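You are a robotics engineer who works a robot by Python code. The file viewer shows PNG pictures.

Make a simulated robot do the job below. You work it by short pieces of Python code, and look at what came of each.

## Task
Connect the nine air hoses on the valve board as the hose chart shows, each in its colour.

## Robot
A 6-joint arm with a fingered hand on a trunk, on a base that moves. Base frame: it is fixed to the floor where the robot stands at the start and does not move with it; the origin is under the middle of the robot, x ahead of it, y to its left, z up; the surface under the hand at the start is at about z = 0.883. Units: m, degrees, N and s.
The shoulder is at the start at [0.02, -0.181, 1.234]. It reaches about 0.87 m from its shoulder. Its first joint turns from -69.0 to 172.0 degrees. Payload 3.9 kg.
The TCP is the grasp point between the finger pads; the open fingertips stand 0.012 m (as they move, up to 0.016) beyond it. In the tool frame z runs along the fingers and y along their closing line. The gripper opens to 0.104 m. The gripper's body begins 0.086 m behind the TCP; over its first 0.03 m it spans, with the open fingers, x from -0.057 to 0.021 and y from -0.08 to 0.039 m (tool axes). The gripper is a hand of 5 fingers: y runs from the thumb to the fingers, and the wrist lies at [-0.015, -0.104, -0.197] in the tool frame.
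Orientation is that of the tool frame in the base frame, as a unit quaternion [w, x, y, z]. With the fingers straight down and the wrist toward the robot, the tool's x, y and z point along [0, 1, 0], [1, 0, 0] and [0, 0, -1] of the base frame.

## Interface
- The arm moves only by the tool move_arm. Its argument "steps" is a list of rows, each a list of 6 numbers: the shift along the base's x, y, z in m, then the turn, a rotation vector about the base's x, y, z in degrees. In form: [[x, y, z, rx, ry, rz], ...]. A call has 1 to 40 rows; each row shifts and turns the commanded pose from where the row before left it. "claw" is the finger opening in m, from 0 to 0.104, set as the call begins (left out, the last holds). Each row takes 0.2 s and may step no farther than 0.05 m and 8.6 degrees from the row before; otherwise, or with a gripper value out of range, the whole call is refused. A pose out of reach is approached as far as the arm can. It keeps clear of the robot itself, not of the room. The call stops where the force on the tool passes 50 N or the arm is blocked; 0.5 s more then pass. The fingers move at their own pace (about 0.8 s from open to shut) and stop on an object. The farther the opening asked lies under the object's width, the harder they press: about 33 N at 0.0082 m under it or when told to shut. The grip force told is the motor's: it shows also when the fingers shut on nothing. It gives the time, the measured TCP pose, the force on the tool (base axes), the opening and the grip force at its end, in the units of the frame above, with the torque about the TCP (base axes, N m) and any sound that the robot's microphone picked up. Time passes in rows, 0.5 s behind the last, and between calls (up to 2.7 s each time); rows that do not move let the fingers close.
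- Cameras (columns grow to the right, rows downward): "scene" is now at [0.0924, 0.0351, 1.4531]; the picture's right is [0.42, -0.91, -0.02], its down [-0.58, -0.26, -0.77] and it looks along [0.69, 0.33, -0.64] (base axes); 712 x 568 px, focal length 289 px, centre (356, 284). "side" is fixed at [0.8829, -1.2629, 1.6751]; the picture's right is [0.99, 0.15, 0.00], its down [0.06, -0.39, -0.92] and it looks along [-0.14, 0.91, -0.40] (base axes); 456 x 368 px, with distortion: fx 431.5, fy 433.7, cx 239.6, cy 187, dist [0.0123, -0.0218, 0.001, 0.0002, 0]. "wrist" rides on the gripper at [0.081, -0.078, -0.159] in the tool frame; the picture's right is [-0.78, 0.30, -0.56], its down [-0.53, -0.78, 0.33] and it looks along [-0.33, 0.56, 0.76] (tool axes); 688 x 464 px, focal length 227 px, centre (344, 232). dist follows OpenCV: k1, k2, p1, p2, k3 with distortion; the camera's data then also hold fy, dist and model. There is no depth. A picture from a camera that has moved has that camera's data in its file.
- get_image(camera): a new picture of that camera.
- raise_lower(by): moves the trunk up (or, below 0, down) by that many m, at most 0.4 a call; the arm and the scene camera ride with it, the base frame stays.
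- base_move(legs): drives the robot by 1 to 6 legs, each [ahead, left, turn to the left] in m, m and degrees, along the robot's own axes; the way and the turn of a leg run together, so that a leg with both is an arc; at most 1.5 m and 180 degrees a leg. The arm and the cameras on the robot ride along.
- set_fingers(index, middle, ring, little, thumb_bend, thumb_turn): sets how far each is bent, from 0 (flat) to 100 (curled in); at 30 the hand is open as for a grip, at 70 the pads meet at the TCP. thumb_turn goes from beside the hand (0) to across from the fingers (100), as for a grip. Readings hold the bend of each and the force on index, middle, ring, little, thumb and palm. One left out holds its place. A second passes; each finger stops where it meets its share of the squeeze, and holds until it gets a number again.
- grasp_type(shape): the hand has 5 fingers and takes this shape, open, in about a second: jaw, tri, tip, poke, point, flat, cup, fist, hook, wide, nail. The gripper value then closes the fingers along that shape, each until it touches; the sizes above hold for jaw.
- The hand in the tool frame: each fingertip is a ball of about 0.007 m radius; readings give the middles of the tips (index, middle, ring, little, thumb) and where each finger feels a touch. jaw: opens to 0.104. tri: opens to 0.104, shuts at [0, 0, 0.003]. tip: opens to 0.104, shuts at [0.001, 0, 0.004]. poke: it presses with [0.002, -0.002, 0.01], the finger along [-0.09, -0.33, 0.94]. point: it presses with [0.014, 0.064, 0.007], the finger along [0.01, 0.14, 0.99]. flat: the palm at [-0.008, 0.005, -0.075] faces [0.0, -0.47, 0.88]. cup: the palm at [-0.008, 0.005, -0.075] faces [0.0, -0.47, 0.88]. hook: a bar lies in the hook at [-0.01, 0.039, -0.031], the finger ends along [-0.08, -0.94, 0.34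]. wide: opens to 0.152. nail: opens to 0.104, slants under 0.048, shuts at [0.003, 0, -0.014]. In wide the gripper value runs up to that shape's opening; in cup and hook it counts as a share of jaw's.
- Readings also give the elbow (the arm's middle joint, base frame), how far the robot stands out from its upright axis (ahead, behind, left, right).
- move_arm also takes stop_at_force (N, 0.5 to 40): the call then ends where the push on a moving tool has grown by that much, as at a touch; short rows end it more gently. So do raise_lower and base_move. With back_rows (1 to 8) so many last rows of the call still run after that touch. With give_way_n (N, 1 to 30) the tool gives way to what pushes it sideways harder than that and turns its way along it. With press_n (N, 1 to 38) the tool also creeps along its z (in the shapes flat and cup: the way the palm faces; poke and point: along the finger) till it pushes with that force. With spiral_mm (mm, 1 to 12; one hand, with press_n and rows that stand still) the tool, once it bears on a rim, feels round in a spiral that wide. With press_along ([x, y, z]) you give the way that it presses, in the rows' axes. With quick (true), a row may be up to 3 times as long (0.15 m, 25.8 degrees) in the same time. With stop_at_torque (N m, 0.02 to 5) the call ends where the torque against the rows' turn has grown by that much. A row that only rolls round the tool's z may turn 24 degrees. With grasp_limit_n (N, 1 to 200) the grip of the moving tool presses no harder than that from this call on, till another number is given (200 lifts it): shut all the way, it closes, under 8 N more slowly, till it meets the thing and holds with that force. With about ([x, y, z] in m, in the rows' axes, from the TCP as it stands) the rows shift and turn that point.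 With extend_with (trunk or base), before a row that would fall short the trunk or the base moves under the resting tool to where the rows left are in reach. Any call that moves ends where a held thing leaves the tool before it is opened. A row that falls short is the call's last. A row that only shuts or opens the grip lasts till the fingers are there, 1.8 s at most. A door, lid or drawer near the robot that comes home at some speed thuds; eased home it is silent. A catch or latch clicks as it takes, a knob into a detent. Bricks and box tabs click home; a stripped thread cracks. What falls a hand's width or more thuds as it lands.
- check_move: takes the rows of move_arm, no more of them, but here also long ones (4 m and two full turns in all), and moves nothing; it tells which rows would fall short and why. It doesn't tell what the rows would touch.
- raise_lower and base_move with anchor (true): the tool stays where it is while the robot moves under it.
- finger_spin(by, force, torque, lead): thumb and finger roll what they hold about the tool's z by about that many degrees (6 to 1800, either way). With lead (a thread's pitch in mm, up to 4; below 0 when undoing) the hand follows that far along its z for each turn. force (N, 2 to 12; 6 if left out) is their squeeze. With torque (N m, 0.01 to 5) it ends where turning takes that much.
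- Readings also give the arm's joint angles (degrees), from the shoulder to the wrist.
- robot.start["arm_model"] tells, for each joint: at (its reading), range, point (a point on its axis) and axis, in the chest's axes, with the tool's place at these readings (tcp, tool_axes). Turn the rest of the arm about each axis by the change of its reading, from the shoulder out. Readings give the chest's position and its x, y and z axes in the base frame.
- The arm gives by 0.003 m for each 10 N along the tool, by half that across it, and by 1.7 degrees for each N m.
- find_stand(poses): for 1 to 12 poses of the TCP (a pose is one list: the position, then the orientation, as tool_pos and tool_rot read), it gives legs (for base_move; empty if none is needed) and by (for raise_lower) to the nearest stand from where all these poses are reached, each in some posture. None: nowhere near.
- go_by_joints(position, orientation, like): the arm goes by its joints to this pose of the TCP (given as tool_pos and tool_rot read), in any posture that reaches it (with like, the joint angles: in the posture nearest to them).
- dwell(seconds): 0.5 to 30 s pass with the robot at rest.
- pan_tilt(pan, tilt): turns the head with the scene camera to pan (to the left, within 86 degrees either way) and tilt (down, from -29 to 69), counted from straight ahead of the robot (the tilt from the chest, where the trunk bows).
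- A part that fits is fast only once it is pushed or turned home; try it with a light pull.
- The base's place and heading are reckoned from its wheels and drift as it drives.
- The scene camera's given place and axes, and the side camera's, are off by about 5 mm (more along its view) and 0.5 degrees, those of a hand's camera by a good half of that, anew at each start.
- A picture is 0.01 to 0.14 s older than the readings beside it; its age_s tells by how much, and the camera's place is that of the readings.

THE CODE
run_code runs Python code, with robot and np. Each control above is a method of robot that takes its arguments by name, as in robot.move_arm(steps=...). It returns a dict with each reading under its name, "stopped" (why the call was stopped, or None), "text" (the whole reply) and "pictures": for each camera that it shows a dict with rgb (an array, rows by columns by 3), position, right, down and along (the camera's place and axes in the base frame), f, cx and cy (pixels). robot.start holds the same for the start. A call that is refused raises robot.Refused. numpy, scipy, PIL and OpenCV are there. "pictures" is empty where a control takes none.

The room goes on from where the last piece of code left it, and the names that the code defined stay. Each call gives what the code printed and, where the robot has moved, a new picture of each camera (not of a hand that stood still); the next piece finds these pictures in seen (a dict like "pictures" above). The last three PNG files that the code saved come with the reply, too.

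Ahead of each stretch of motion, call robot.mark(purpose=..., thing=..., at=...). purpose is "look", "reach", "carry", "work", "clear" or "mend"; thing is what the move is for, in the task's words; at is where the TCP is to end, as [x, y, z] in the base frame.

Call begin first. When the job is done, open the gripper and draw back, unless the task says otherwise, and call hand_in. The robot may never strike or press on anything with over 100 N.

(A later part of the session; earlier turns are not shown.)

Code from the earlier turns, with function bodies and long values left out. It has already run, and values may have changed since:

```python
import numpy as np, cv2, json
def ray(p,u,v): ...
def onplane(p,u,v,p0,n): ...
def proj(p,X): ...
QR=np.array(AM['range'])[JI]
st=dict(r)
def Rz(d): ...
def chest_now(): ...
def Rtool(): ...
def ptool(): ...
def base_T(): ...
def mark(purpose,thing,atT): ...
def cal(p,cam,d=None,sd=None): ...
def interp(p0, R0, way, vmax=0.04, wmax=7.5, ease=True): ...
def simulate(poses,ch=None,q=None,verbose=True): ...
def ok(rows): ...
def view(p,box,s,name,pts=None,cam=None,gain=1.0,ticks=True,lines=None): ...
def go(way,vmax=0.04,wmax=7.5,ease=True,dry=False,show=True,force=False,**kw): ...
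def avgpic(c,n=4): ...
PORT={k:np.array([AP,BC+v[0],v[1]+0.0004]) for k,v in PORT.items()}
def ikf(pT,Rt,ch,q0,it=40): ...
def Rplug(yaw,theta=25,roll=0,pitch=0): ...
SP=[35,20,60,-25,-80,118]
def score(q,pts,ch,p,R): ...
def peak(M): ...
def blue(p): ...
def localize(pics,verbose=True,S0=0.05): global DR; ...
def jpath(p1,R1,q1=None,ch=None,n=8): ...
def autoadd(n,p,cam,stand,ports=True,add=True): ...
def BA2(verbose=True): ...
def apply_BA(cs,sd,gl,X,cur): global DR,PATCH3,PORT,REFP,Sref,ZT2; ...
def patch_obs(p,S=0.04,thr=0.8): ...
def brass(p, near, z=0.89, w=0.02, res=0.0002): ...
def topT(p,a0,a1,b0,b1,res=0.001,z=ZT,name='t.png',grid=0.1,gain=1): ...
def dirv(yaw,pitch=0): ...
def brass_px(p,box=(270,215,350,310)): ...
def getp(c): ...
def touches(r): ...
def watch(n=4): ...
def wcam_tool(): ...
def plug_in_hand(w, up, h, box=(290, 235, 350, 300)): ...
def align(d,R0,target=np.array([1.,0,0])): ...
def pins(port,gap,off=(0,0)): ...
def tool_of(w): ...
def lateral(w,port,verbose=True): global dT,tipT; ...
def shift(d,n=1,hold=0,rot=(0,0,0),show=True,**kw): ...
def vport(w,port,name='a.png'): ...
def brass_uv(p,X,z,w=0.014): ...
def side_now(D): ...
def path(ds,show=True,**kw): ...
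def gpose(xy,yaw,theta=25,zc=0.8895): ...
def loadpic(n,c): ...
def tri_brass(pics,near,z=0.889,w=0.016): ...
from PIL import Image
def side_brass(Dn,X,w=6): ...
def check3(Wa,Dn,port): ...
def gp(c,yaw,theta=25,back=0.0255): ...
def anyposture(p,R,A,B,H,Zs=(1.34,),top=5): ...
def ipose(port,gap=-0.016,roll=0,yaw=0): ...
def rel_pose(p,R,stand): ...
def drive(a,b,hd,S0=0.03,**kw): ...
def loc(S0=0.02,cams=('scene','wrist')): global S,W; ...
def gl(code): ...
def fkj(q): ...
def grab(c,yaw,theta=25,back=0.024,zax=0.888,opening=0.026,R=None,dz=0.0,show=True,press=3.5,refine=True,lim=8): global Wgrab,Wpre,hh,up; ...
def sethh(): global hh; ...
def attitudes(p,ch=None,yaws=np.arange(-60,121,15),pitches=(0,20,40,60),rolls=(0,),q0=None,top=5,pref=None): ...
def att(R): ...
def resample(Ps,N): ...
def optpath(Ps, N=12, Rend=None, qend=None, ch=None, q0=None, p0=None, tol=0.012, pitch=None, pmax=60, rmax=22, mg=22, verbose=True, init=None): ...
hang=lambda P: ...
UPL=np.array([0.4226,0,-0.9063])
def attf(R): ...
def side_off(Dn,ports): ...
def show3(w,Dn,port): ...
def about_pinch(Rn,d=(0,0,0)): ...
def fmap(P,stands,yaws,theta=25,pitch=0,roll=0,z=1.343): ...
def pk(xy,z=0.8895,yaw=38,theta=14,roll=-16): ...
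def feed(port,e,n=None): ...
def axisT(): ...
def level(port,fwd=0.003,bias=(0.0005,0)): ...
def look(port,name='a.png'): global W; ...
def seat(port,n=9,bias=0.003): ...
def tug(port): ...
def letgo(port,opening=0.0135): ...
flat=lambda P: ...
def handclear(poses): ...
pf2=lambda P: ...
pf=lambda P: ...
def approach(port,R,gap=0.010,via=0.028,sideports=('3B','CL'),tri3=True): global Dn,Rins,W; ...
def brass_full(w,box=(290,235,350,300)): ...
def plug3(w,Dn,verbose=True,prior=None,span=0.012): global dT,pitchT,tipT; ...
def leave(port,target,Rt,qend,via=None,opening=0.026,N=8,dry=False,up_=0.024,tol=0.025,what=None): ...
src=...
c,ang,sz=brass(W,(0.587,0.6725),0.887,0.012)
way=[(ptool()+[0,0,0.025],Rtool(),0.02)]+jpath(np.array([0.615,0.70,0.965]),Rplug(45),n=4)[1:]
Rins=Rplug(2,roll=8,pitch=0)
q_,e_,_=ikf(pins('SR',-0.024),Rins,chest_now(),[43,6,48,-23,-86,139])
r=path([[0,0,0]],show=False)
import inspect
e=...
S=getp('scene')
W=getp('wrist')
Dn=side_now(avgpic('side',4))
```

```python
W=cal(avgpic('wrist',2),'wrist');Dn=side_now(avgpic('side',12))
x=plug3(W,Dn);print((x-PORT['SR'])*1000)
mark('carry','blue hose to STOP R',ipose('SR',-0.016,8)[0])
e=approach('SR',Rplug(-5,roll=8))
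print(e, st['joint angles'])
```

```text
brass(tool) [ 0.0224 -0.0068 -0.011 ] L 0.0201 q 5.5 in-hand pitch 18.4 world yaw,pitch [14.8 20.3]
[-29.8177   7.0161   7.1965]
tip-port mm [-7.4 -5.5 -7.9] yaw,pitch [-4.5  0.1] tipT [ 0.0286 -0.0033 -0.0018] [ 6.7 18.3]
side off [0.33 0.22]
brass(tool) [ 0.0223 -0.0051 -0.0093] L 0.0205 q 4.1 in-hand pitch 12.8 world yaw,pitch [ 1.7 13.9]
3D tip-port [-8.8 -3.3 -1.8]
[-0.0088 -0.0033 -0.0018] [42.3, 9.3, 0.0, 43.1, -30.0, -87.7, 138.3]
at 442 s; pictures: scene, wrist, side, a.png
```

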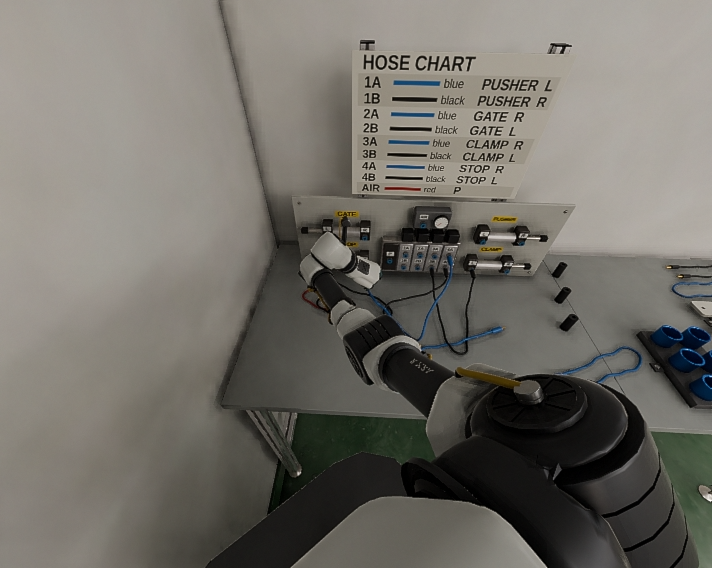

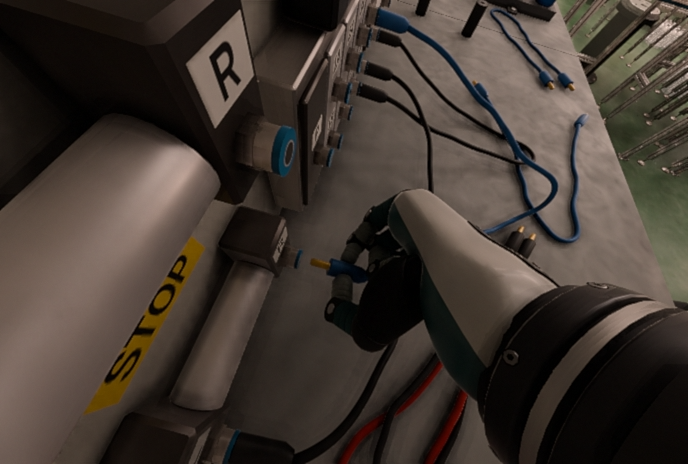

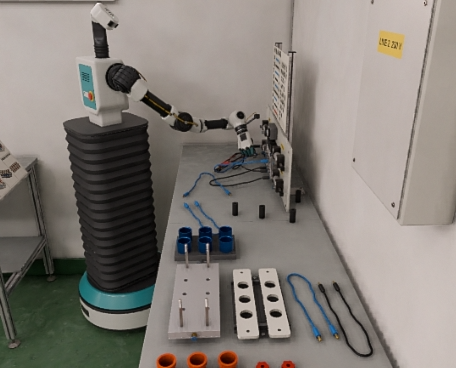

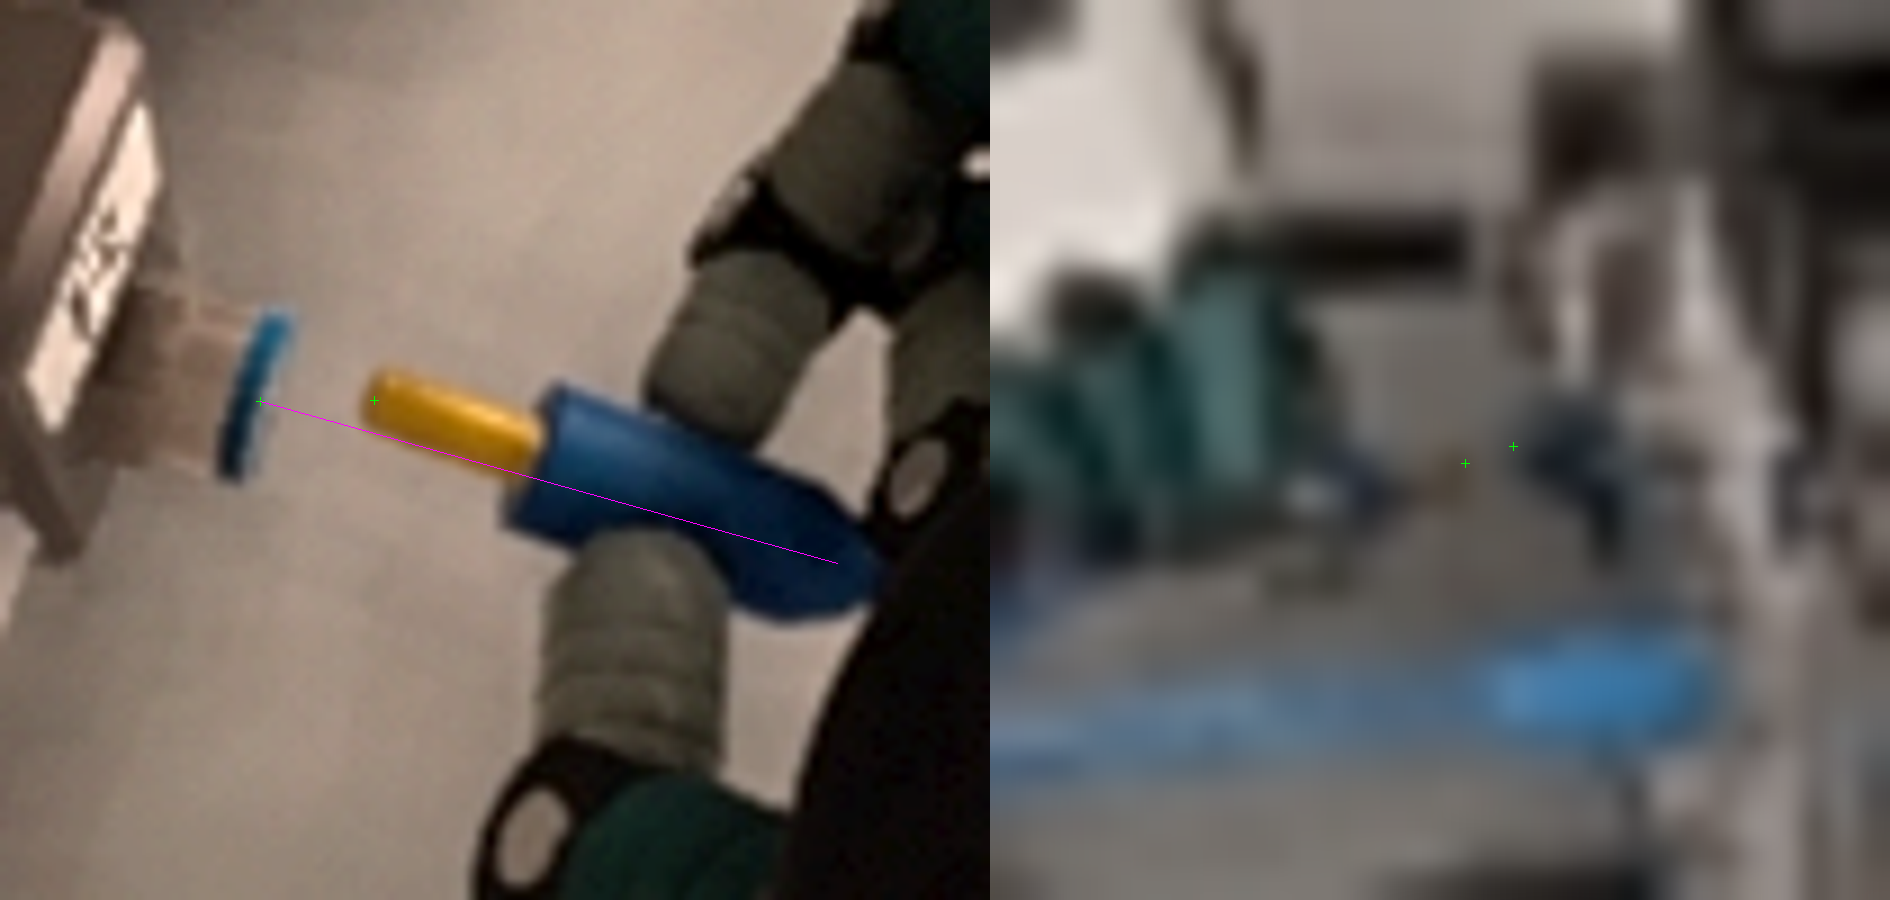

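```python
mark('work','blue hose plug into STOP R',ipose('SR',-0.016,8)[0])
x=feed('SR',e);look('SR')
```

```text
feed: stop True tip-port [ 2.2 -0.  -1.5] F [-3.2  0.3  0. ]
brass (array([322.3, 262.9]), np.float64(17.9), array([ 6.7, 15.8]))
at 445 s; pictures: scene, wrist, side, a.png
```

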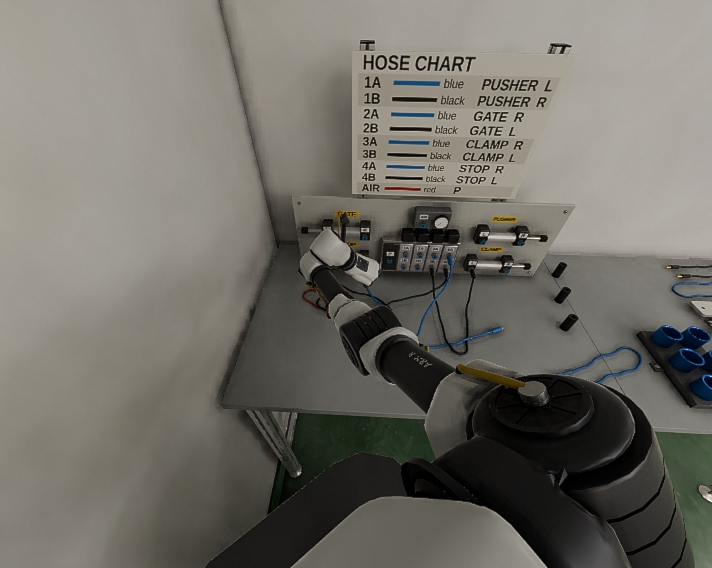

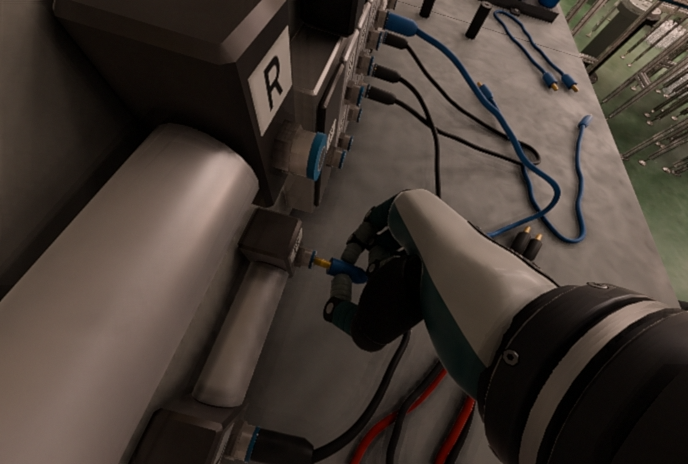

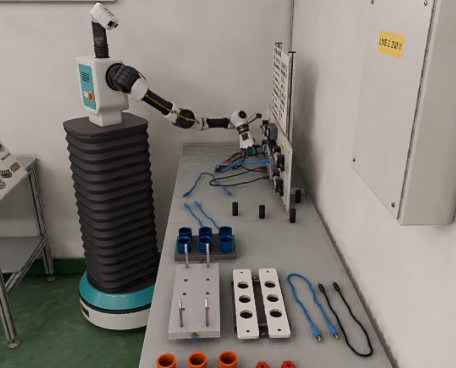

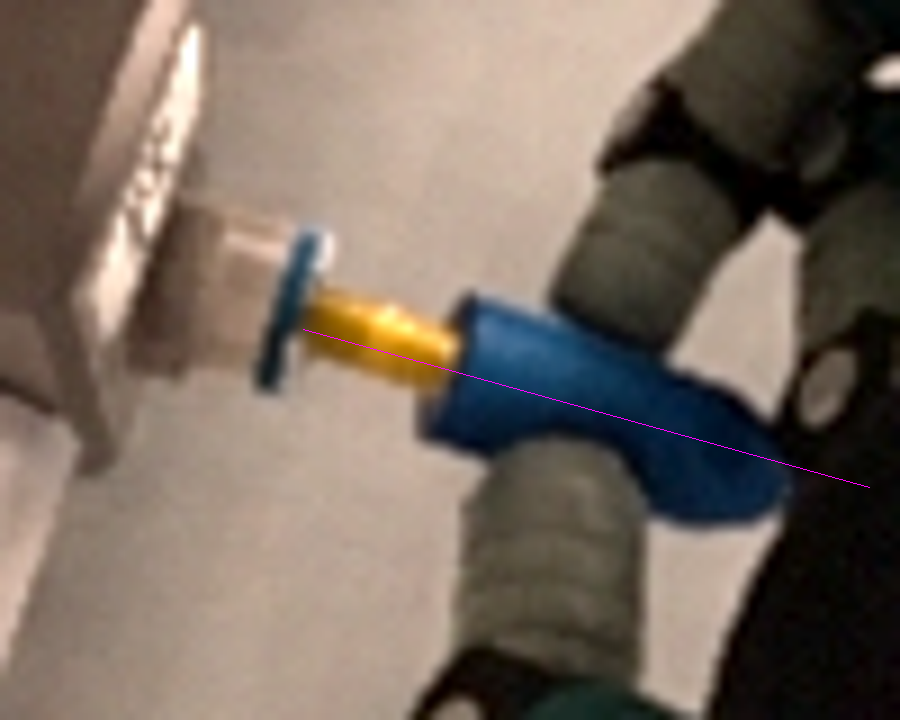

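```python
level('SR');look('SR');print((ptool()+Rtool()@axisT()-PORT['SR'])*1000)
```

```text
level [3.  2.9 8. ] stop False F [-3.8 -1.4 -0.8] [[0.0033, 0.0049, -0.0138], None, None, None, [0.003, -0.007, -0.0151]]
brass (array([323.2, 263.9]), np.float64(18.2), array([ 5.8, 10.8]))
[-23.3975   1.3412   0.0046]
at 447 s; pictures: scene, wrist, side, a.png
```

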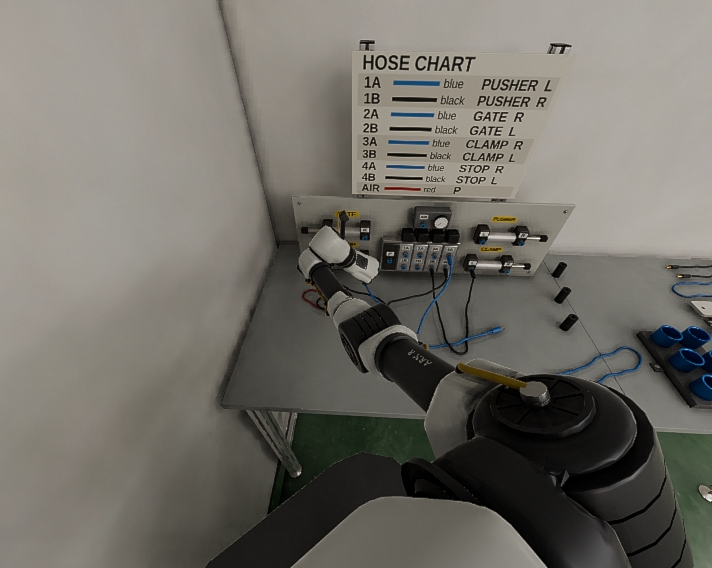

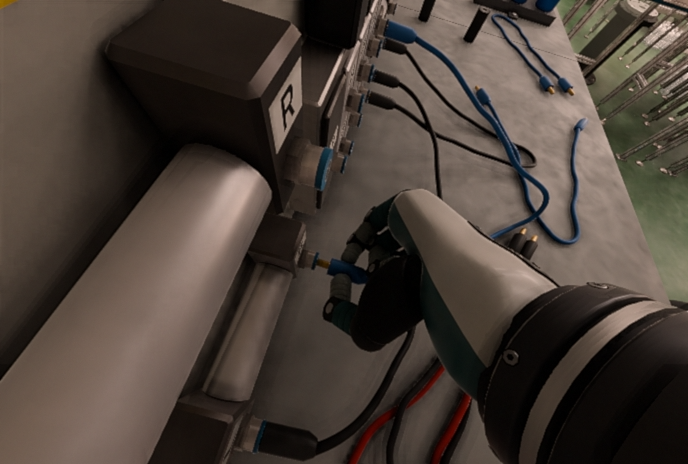

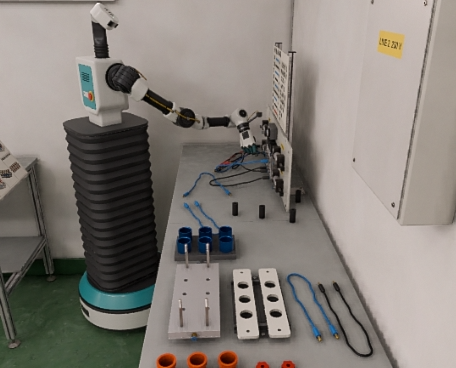

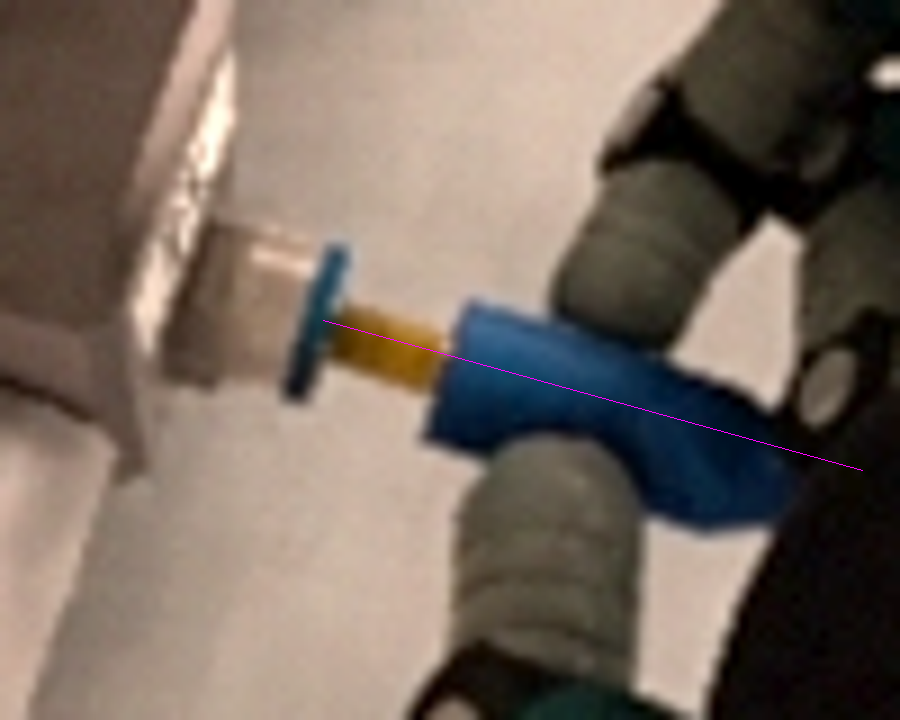

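```python
s=seat('SR');print(s,(ptool()+Rtool()@axisT()-PORT['SR'])*1000)
```

```text
grip [20.8, 0.1, 0.0, 0.0, 18.0, 0.0] [[0.0039, 0.0068, -0.012], None, None, None, [0.0037, -0.0073, -0.0132]] [-2.8 -1.3 -2.3]
t 449.7 stop None T [0.8368 0.7066 0.9248] F [-15.1328  -6.1153  -0.9   ] M [ 0.1068 -0.1916 -0.06  ] gap 0.0071 gf 21.9 ff [25.5, 0.0, 0.0, 0.1, 18.2, 0.0] q [52.4, 9.6, 0.0, 25.3, -31.5, -80.8, 141.5]
{'touch': [[0.0036, 0.0053, -0.0133], None, None, None, [0.0029, -0.0063, -0.0125]], "joints allow a turn about the tool's z of": [0.0, -210.0], 'heard': 'snap'}
brass None
True [-11.2358   0.2453  -0.7929]
at 450 s; pictures: scene, wrist, side, a.png
```

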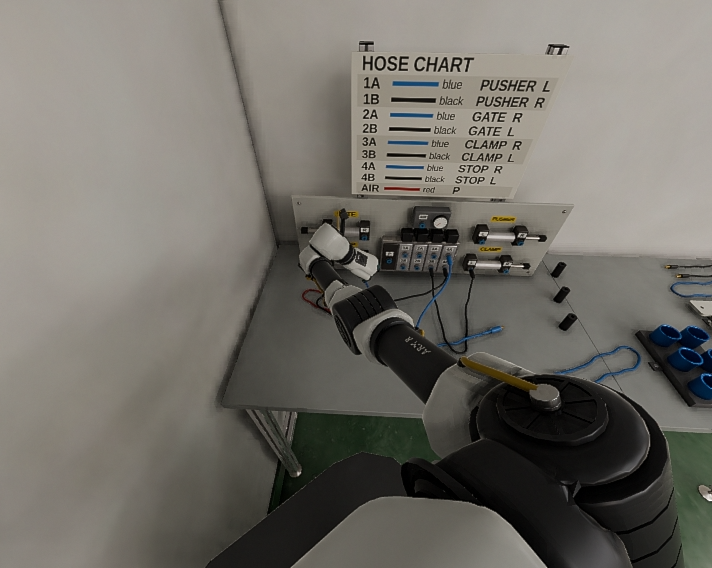

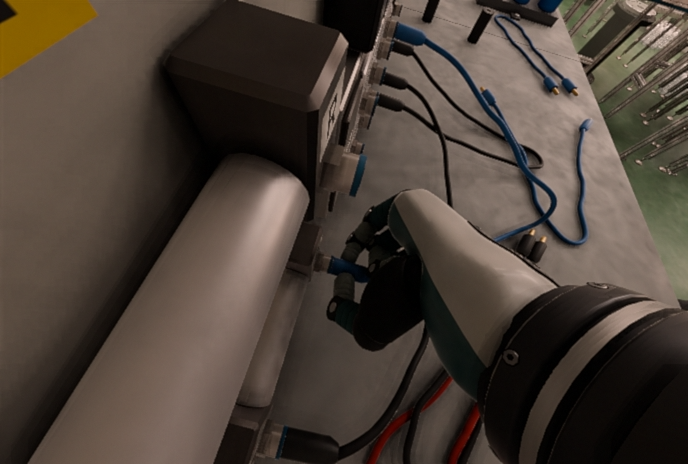

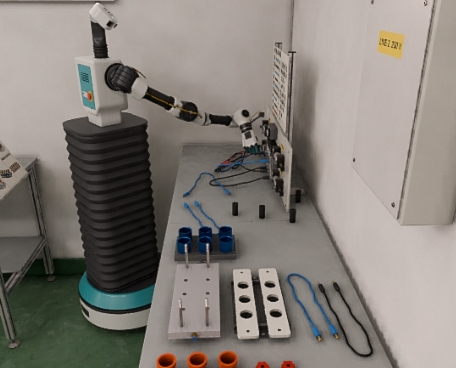

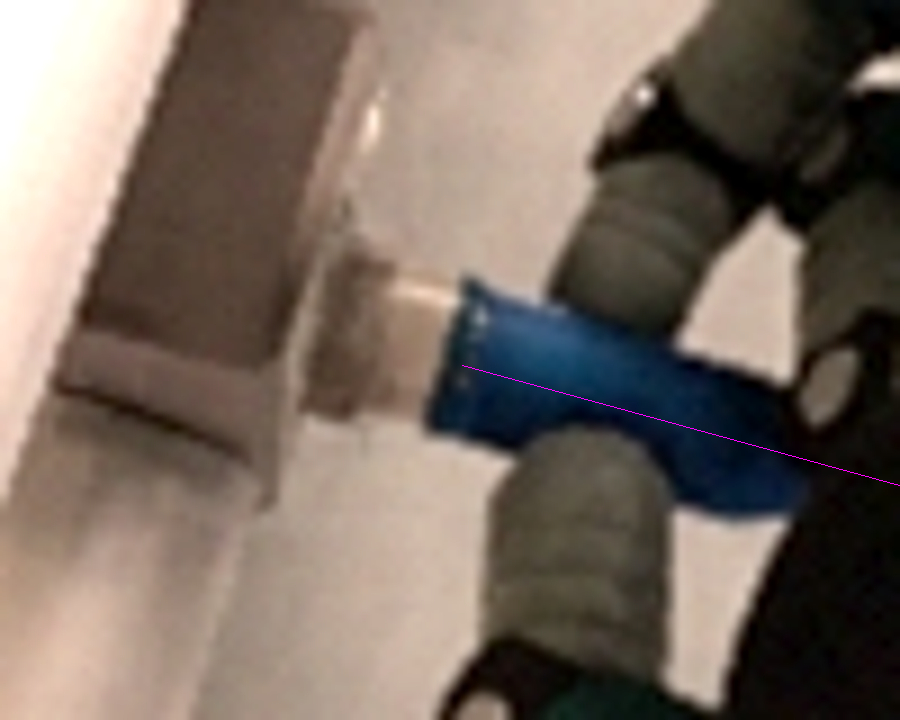

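```python
tug('SR')
S=cal(avgpic('scene',4),'scene');Dn=side_now(avgpic('side',4))
topT(S,0.40,0.90,0.1,1.0,0.0008,z=0.885,name='t.png',gain=1.6)
topT(W,0.40,0.90,0.1,1.0,0.0008,z=0.885,name='t2.png',gain=1.6)
print(st['joint angles'])
```

```text
pull [ 4.  -1.9 -3. ] back [-0.0111 -0.0031 -0.0004]
brass None
[48.2, 9.7, 0.0, 33.9, -30.7, -84.2, 139.5]
at 451 s; pictures: scene, wrist, side, b.png, t.png, t2.png
```

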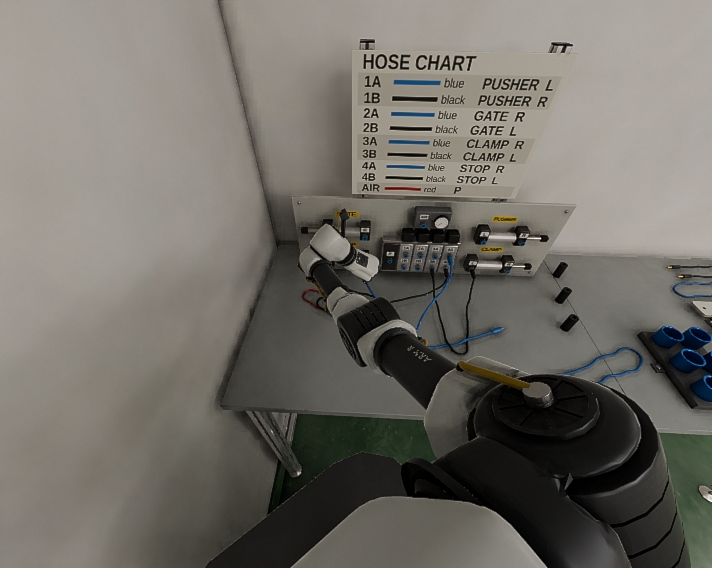

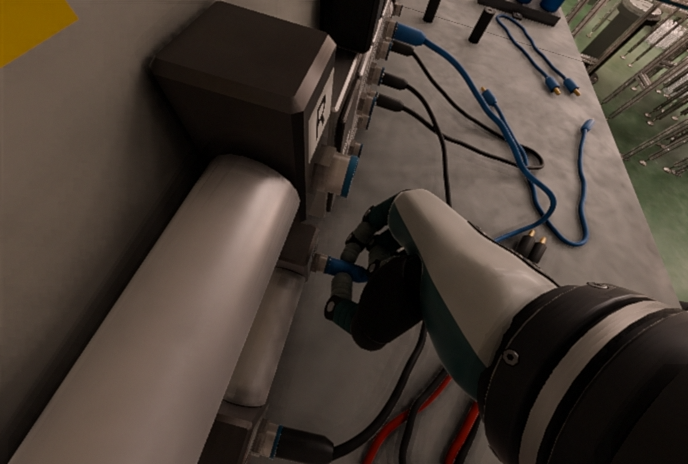

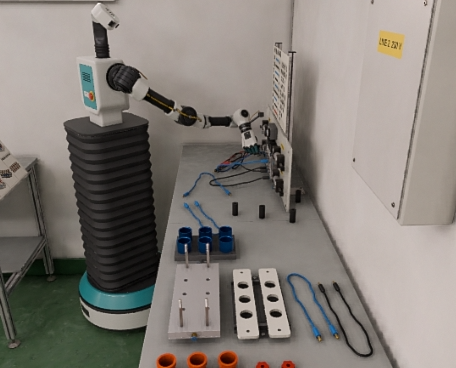

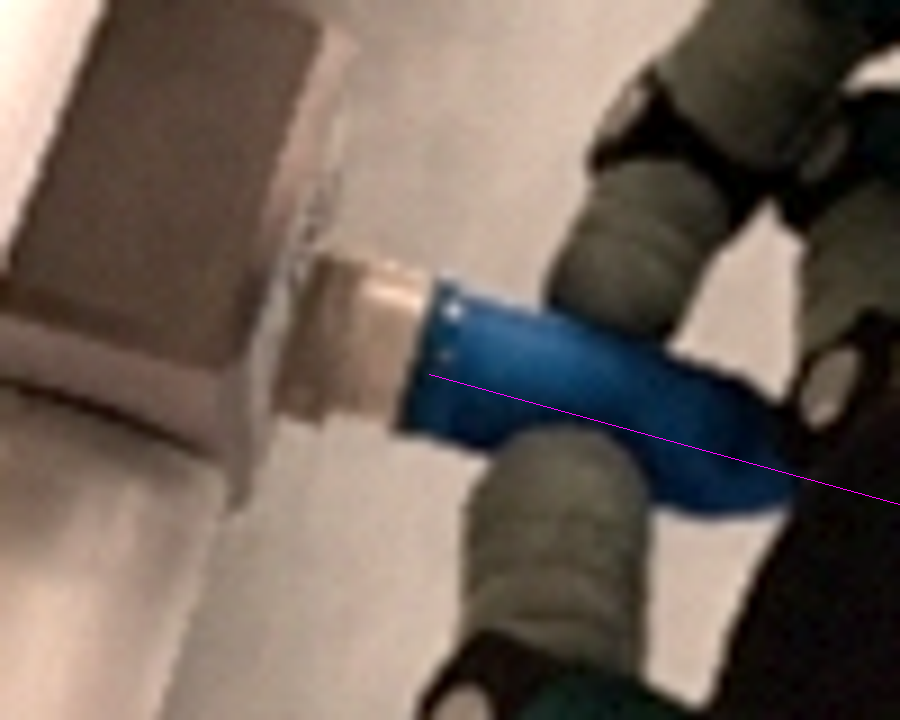

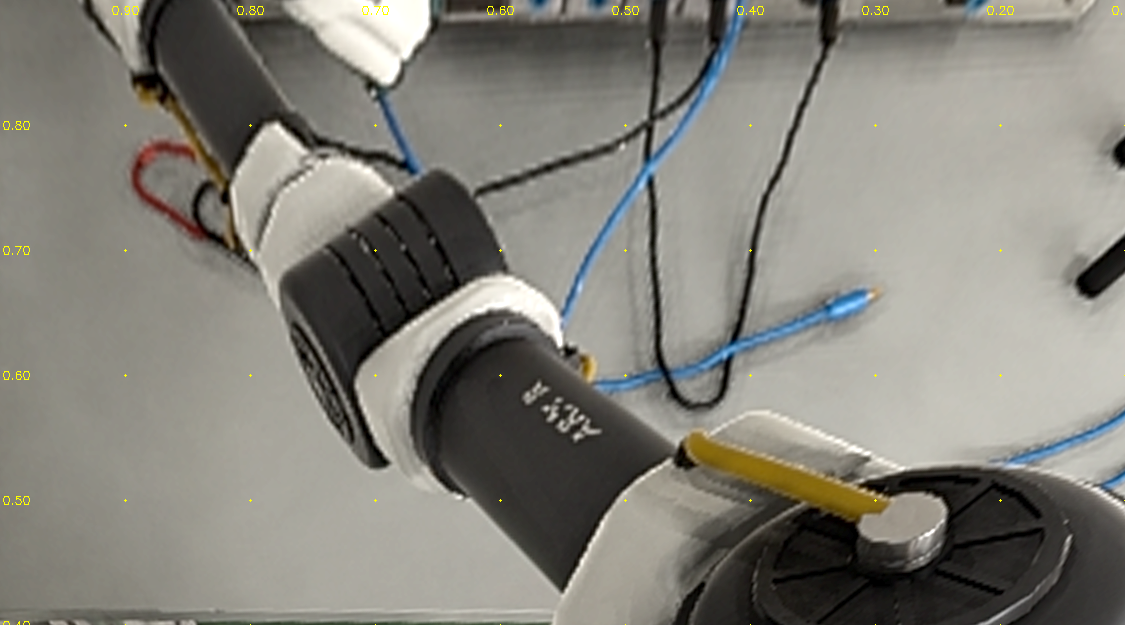

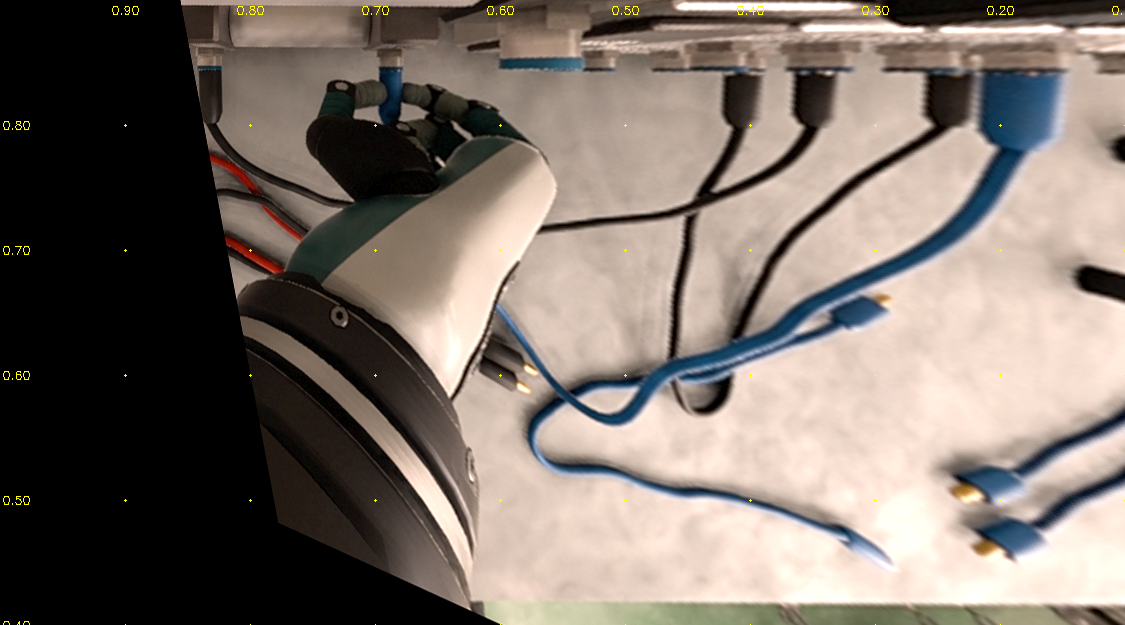

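```python
print(base_T())
fmap([0.60,0.62,0.875],[base_T(),(0.05,0.71,43),(0.1,0.6,40),(0.1,0.6,60),(0.1,0.5,60),(0.1,0.72,0),(0.1,0.72,-20)],list(range(-120,200,20)))
Rt=Rplug(38,20,roll=-8);tg=np.array([0.60,0.63,1.00])
qe,e_,_=ikf(tg,Rt,chest_now(),SP);print(qe,e_)
leave('SR',tg,Rt,qe,dry=True)
```

```text
(np.float64(0.09164258666985327), np.float64(0.7097593042537514), np.float64(38.27667702063252))
P [0.6   0.62  0.875] th 25
                    -120-100 -80 -60 -40 -20   0  20  40  60  80 100 120 140 160 180
(0.09, 0.71, 38.28)    .   .   .   .   .   2   3  13  32  29  29  18  11  25  32  27
(0.05, 0.71, 43.0)     .   .   .   .   .   1  12  25  35  33  28   9   2  19  28  27
(0.1, 0.6, 40.0)       .   .   .   .   . -15 -15 -15 -15  -2  30  29  32  38  45  25
(0.1, 0.6, 60.0)       .   .   .   .   .   .   0  13  28  25  18   4   .   .   .  12
(0.1, 0.5, 60.0)       .   .   .   .   .   .  -2  -4   3  23  30  29  23  17  28  34
(0.1, 0.72, 0.0)       .   .   .   .   .   .   .   .   . -15 -15 -15  -1  17  16   .
(0.1, 0.72, -20.0)     .   .   .   .   .   .   .   .   .   .   .   .  -2   5   .   .
[ -5.8921   5.8082 123.7052 -39.6535 -95.8167  84.8575] 7.051161788292477e-06
[0.803 0.71  0.959] [3 1 6] [ 37   9  59 -32 -92 127] off 0.008 clr 0.11
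[0.776 0.707 0.97 ] [11  2  5] [ 29   8  73 -33 -94 118] off 0.01 clr 0.09
[0.746 0.696 0.977] [18  2  3] [ 22   9  86 -33 -94 111] off 0.008 clr 0.07
[0.717 0.681 0.983] [25  2  0] [ 14   9  97 -33 -94 104] off 0.006 clr 0.07
[0.688 0.668 0.987] [30  1 -2] [  8  10 106 -33 -94  99] off 0.005 clr 0.07
[0.66  0.654 0.992] [34  0 -5] [  2  10 113 -34 -94  94] off 0.005 clr 0.07
[0.634 0.639 0.998] [37 -2 -7] [ -2   9 119 -36 -94  89] off 0.007 clr 0.07
[0.6  0.63 1.  ] [38 -5 -8] [ -6   6 124 -40 -96  85] off 0.0 clr 0.05
rows 11 err 0.0 qmin [ -6.   6.  34. -40. -96.  85.] qmax [ 48.  10. 124. -31. -85. 139.] qend [ -6.   6. 124. -40. -96.  85.] step 13.0 elbow minz 1.011 wrist max a,b 0.742 0.795
    hand a<=0.838 (end 0.626) z>=0.935 b<=0.764 | cam a<=0.858
at 451 s; pictures: scene, wrist, side
```

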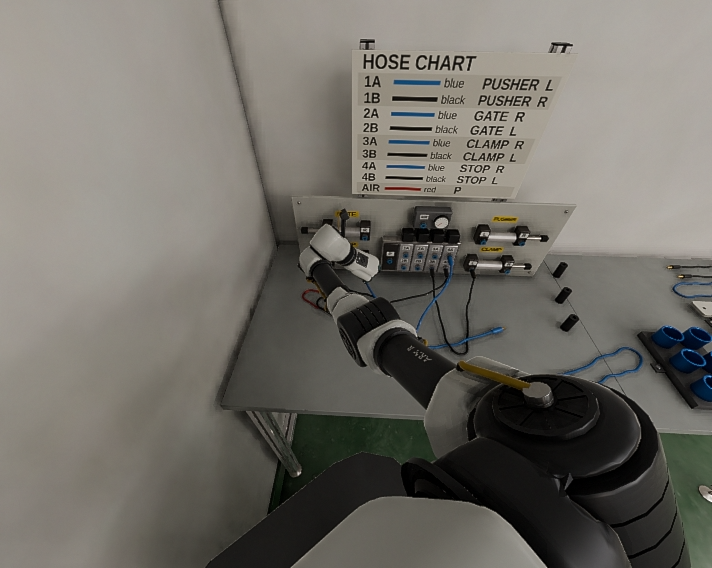

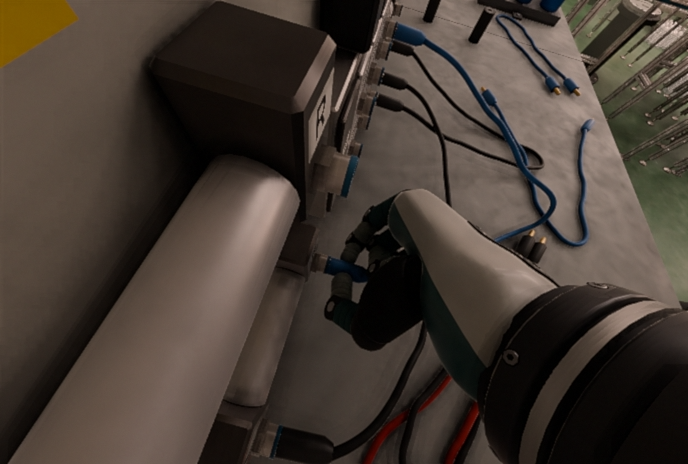

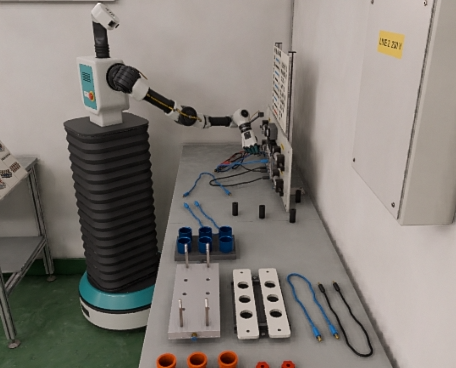

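```python
fmap([0.60,0.62,0.875],[base_T(),(0.05,0.71,43),(0.1,0.6,40),(0.12,0.6,60),(0.12,0.5,60),(0.12,0.45,70),(0.12,0.55,80),(0.12,0.7,60)],list(range(140,280,10)))
print(QR)
```

```text
P [0.6   0.62  0.875] th 25
                     140 150 160 170 180 190 200 210 220 230 240 250 260 270
(0.09, 0.71, 38.28)   25  28  32  36  27  17   8   1   .   .   .   .   .   .
(0.05, 0.71, 43.0)    19  24  28  33  27  17   9   2   .   .   .   .   .   .
(0.1, 0.6, 40.0)      38  43  45  35  25  16   8   1   .   .   .   .   .   .
(0.12, 0.6, 60.0)      .   .   .   0   8  16  22  28  22  12   3   .   .   .
(0.12, 0.5, 60.0)     17  19  25  30  33  37  31  20  11   3   .   .   .   .
(0.12, 0.45, 70.0)     6   3   5  17  22  27  32  32  21  12   3   .   .   .
(0.12, 0.55, 80.0)     .   .   .   .   .   .   .   .  -1   5  10  16  20  16
(0.12, 0.7, 60.0)      .   .   .   .   .   .   3   9  15  20  19  11   3   .
[[ -66.  170.]
 [ -23.  147.]
 [   2.  144.]
 [-164.  164.]
 [-115.  115.]
 [-172.  172.]]
at 451 s; pictures: none, as the robot has not moved
```

```python
Rt=Rplug(50,20,roll=-8);tg=np.array([0.60,0.64,1.00])
qe,e_,_=ikf(tg,Rt,chest_now(),SP);print(qe,e_)
leave('SR',tg,Rt,qe,what=('black hose for 2B',[0.60,0.60,0.89]))
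S=cal(avgpic('scene',3),'scene');W=cal(avgpic('wrist',3),'wrist')
topT(W,0.42,0.88,0.40,0.98,0.0005,z=0.886,name='t2.png',gain=1.5,grid=0.05)
topT(S,0.42,0.88,0.40,0.98,0.0005,z=0.886,name='t.png',gain=1.5,grid=0.05)
```

```text
[ -9.8597   9.2868 127.7344 -31.8915 -89.9187  79.1295] 5.126839705123267e-06
rows 11 err 0.0 qmin [-10.   8.  35. -33. -94.  79.] qmax [ 48.  10. 128. -31. -85. 139.] qend [-10.   9. 128. -32. -90.  79.] step 13.0 elbow minz 1.014 wrist max a,b 0.741 0.795
    hand a<=0.838 (end 0.636) z>=0.936 b<=0.764 | cam a<=0.858
open 0.0127 [0.1, 0.0, 0.1, 0.0, 0.1, 0.0] [-0.6  0.7  0.1]
t 455.6 stop None T [0.5961 0.6388 0.9986] F [0.1213 0.0728 0.2   ] M [0.0145 0.017  0.    ] gap 0.0255 gf 0.1 ff [0.0, 0.1, 0.0, 0.0, 0.1, 0.0] q [-10.4, 9.3, 0.0, 128.1, -32.0, -89.5, 79.0]
{"joints allow a turn about the tool's z of": [30.0, -50.0]}
at 456 s; pictures: scene, wrist, side, t2.png, t.png
```

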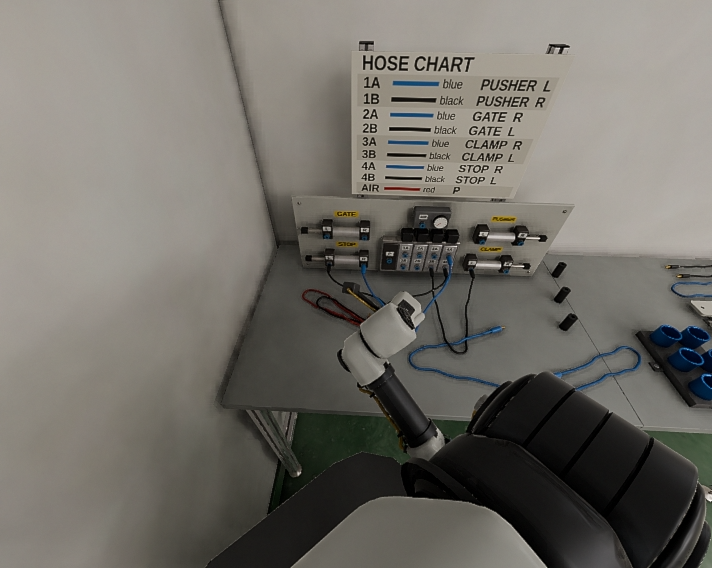

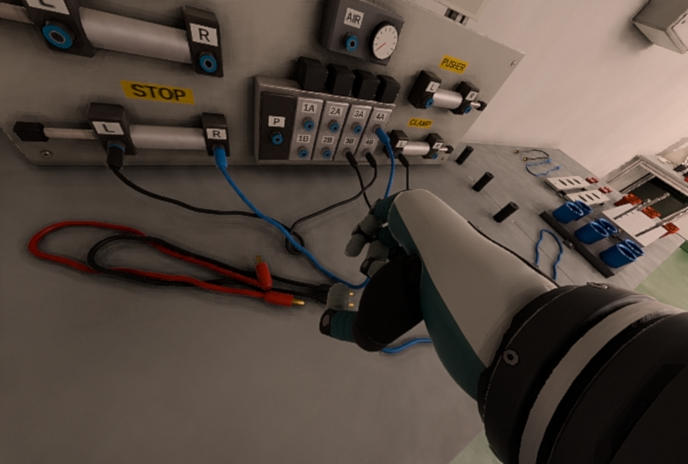

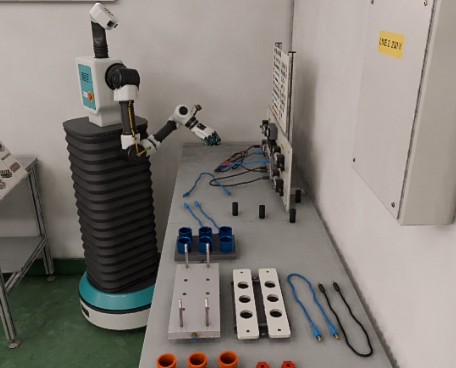

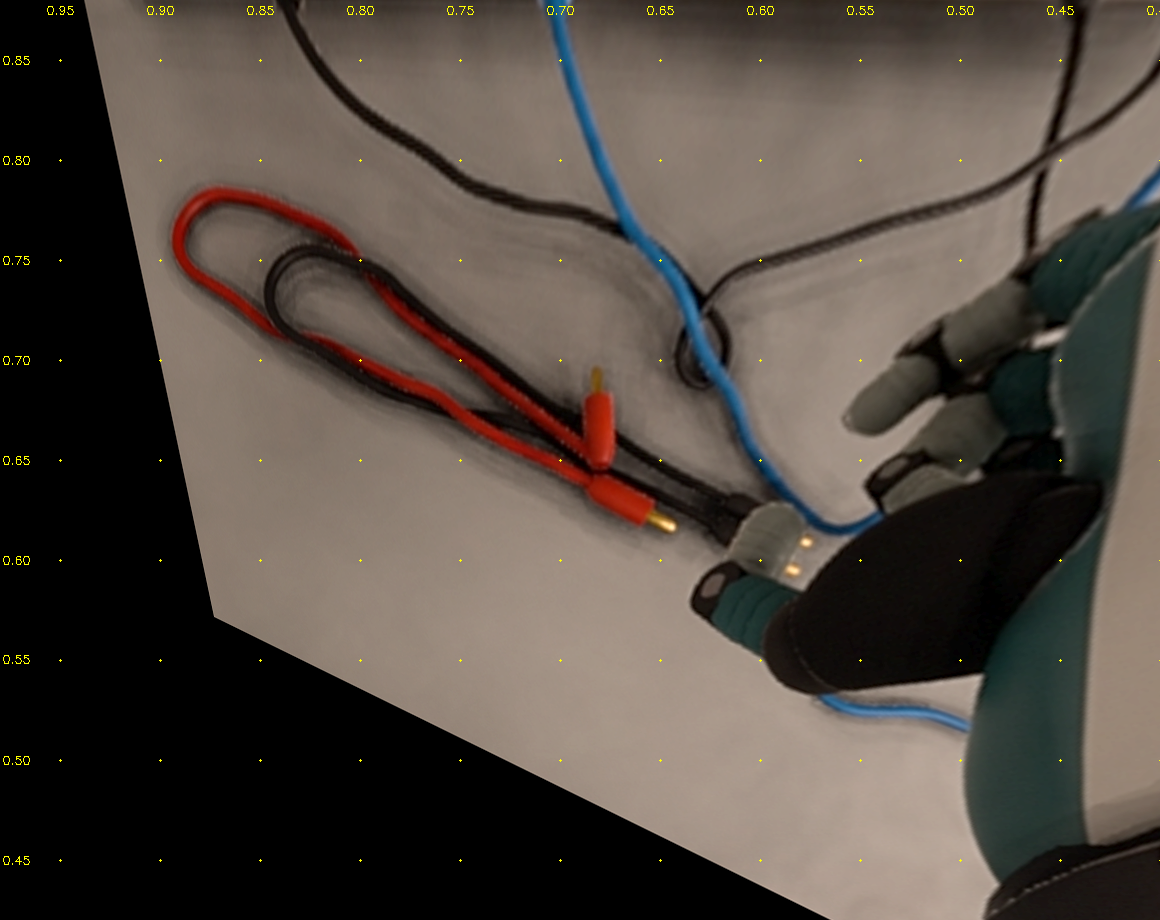

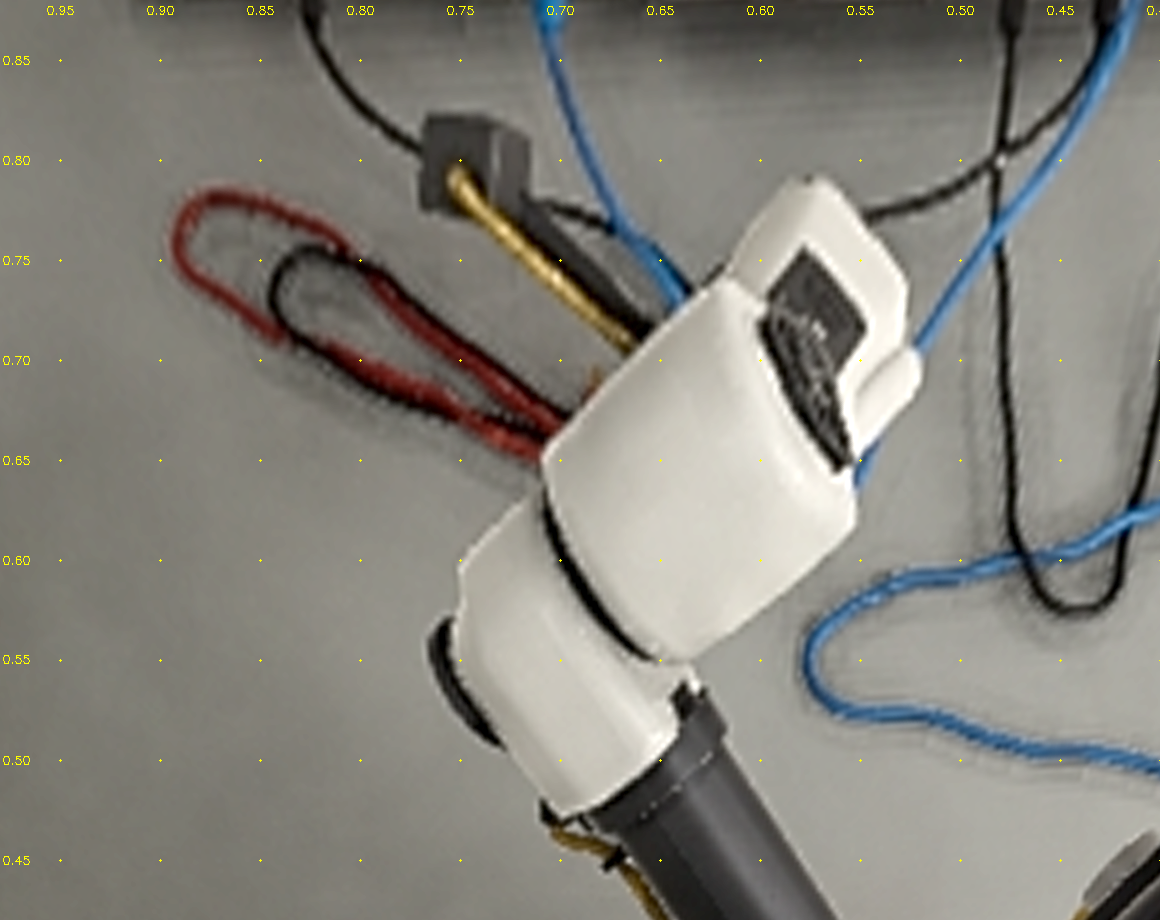

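```python
W=cal(avgpic('wrist',6),'wrist')
view(W,(20,205,200,305),8,'a.png',gain=2.6);view(W,(190,225,380,325),8,'b.png',gain=2.6)
```

```text
at 456 s; pictures: a.png, b.png
```

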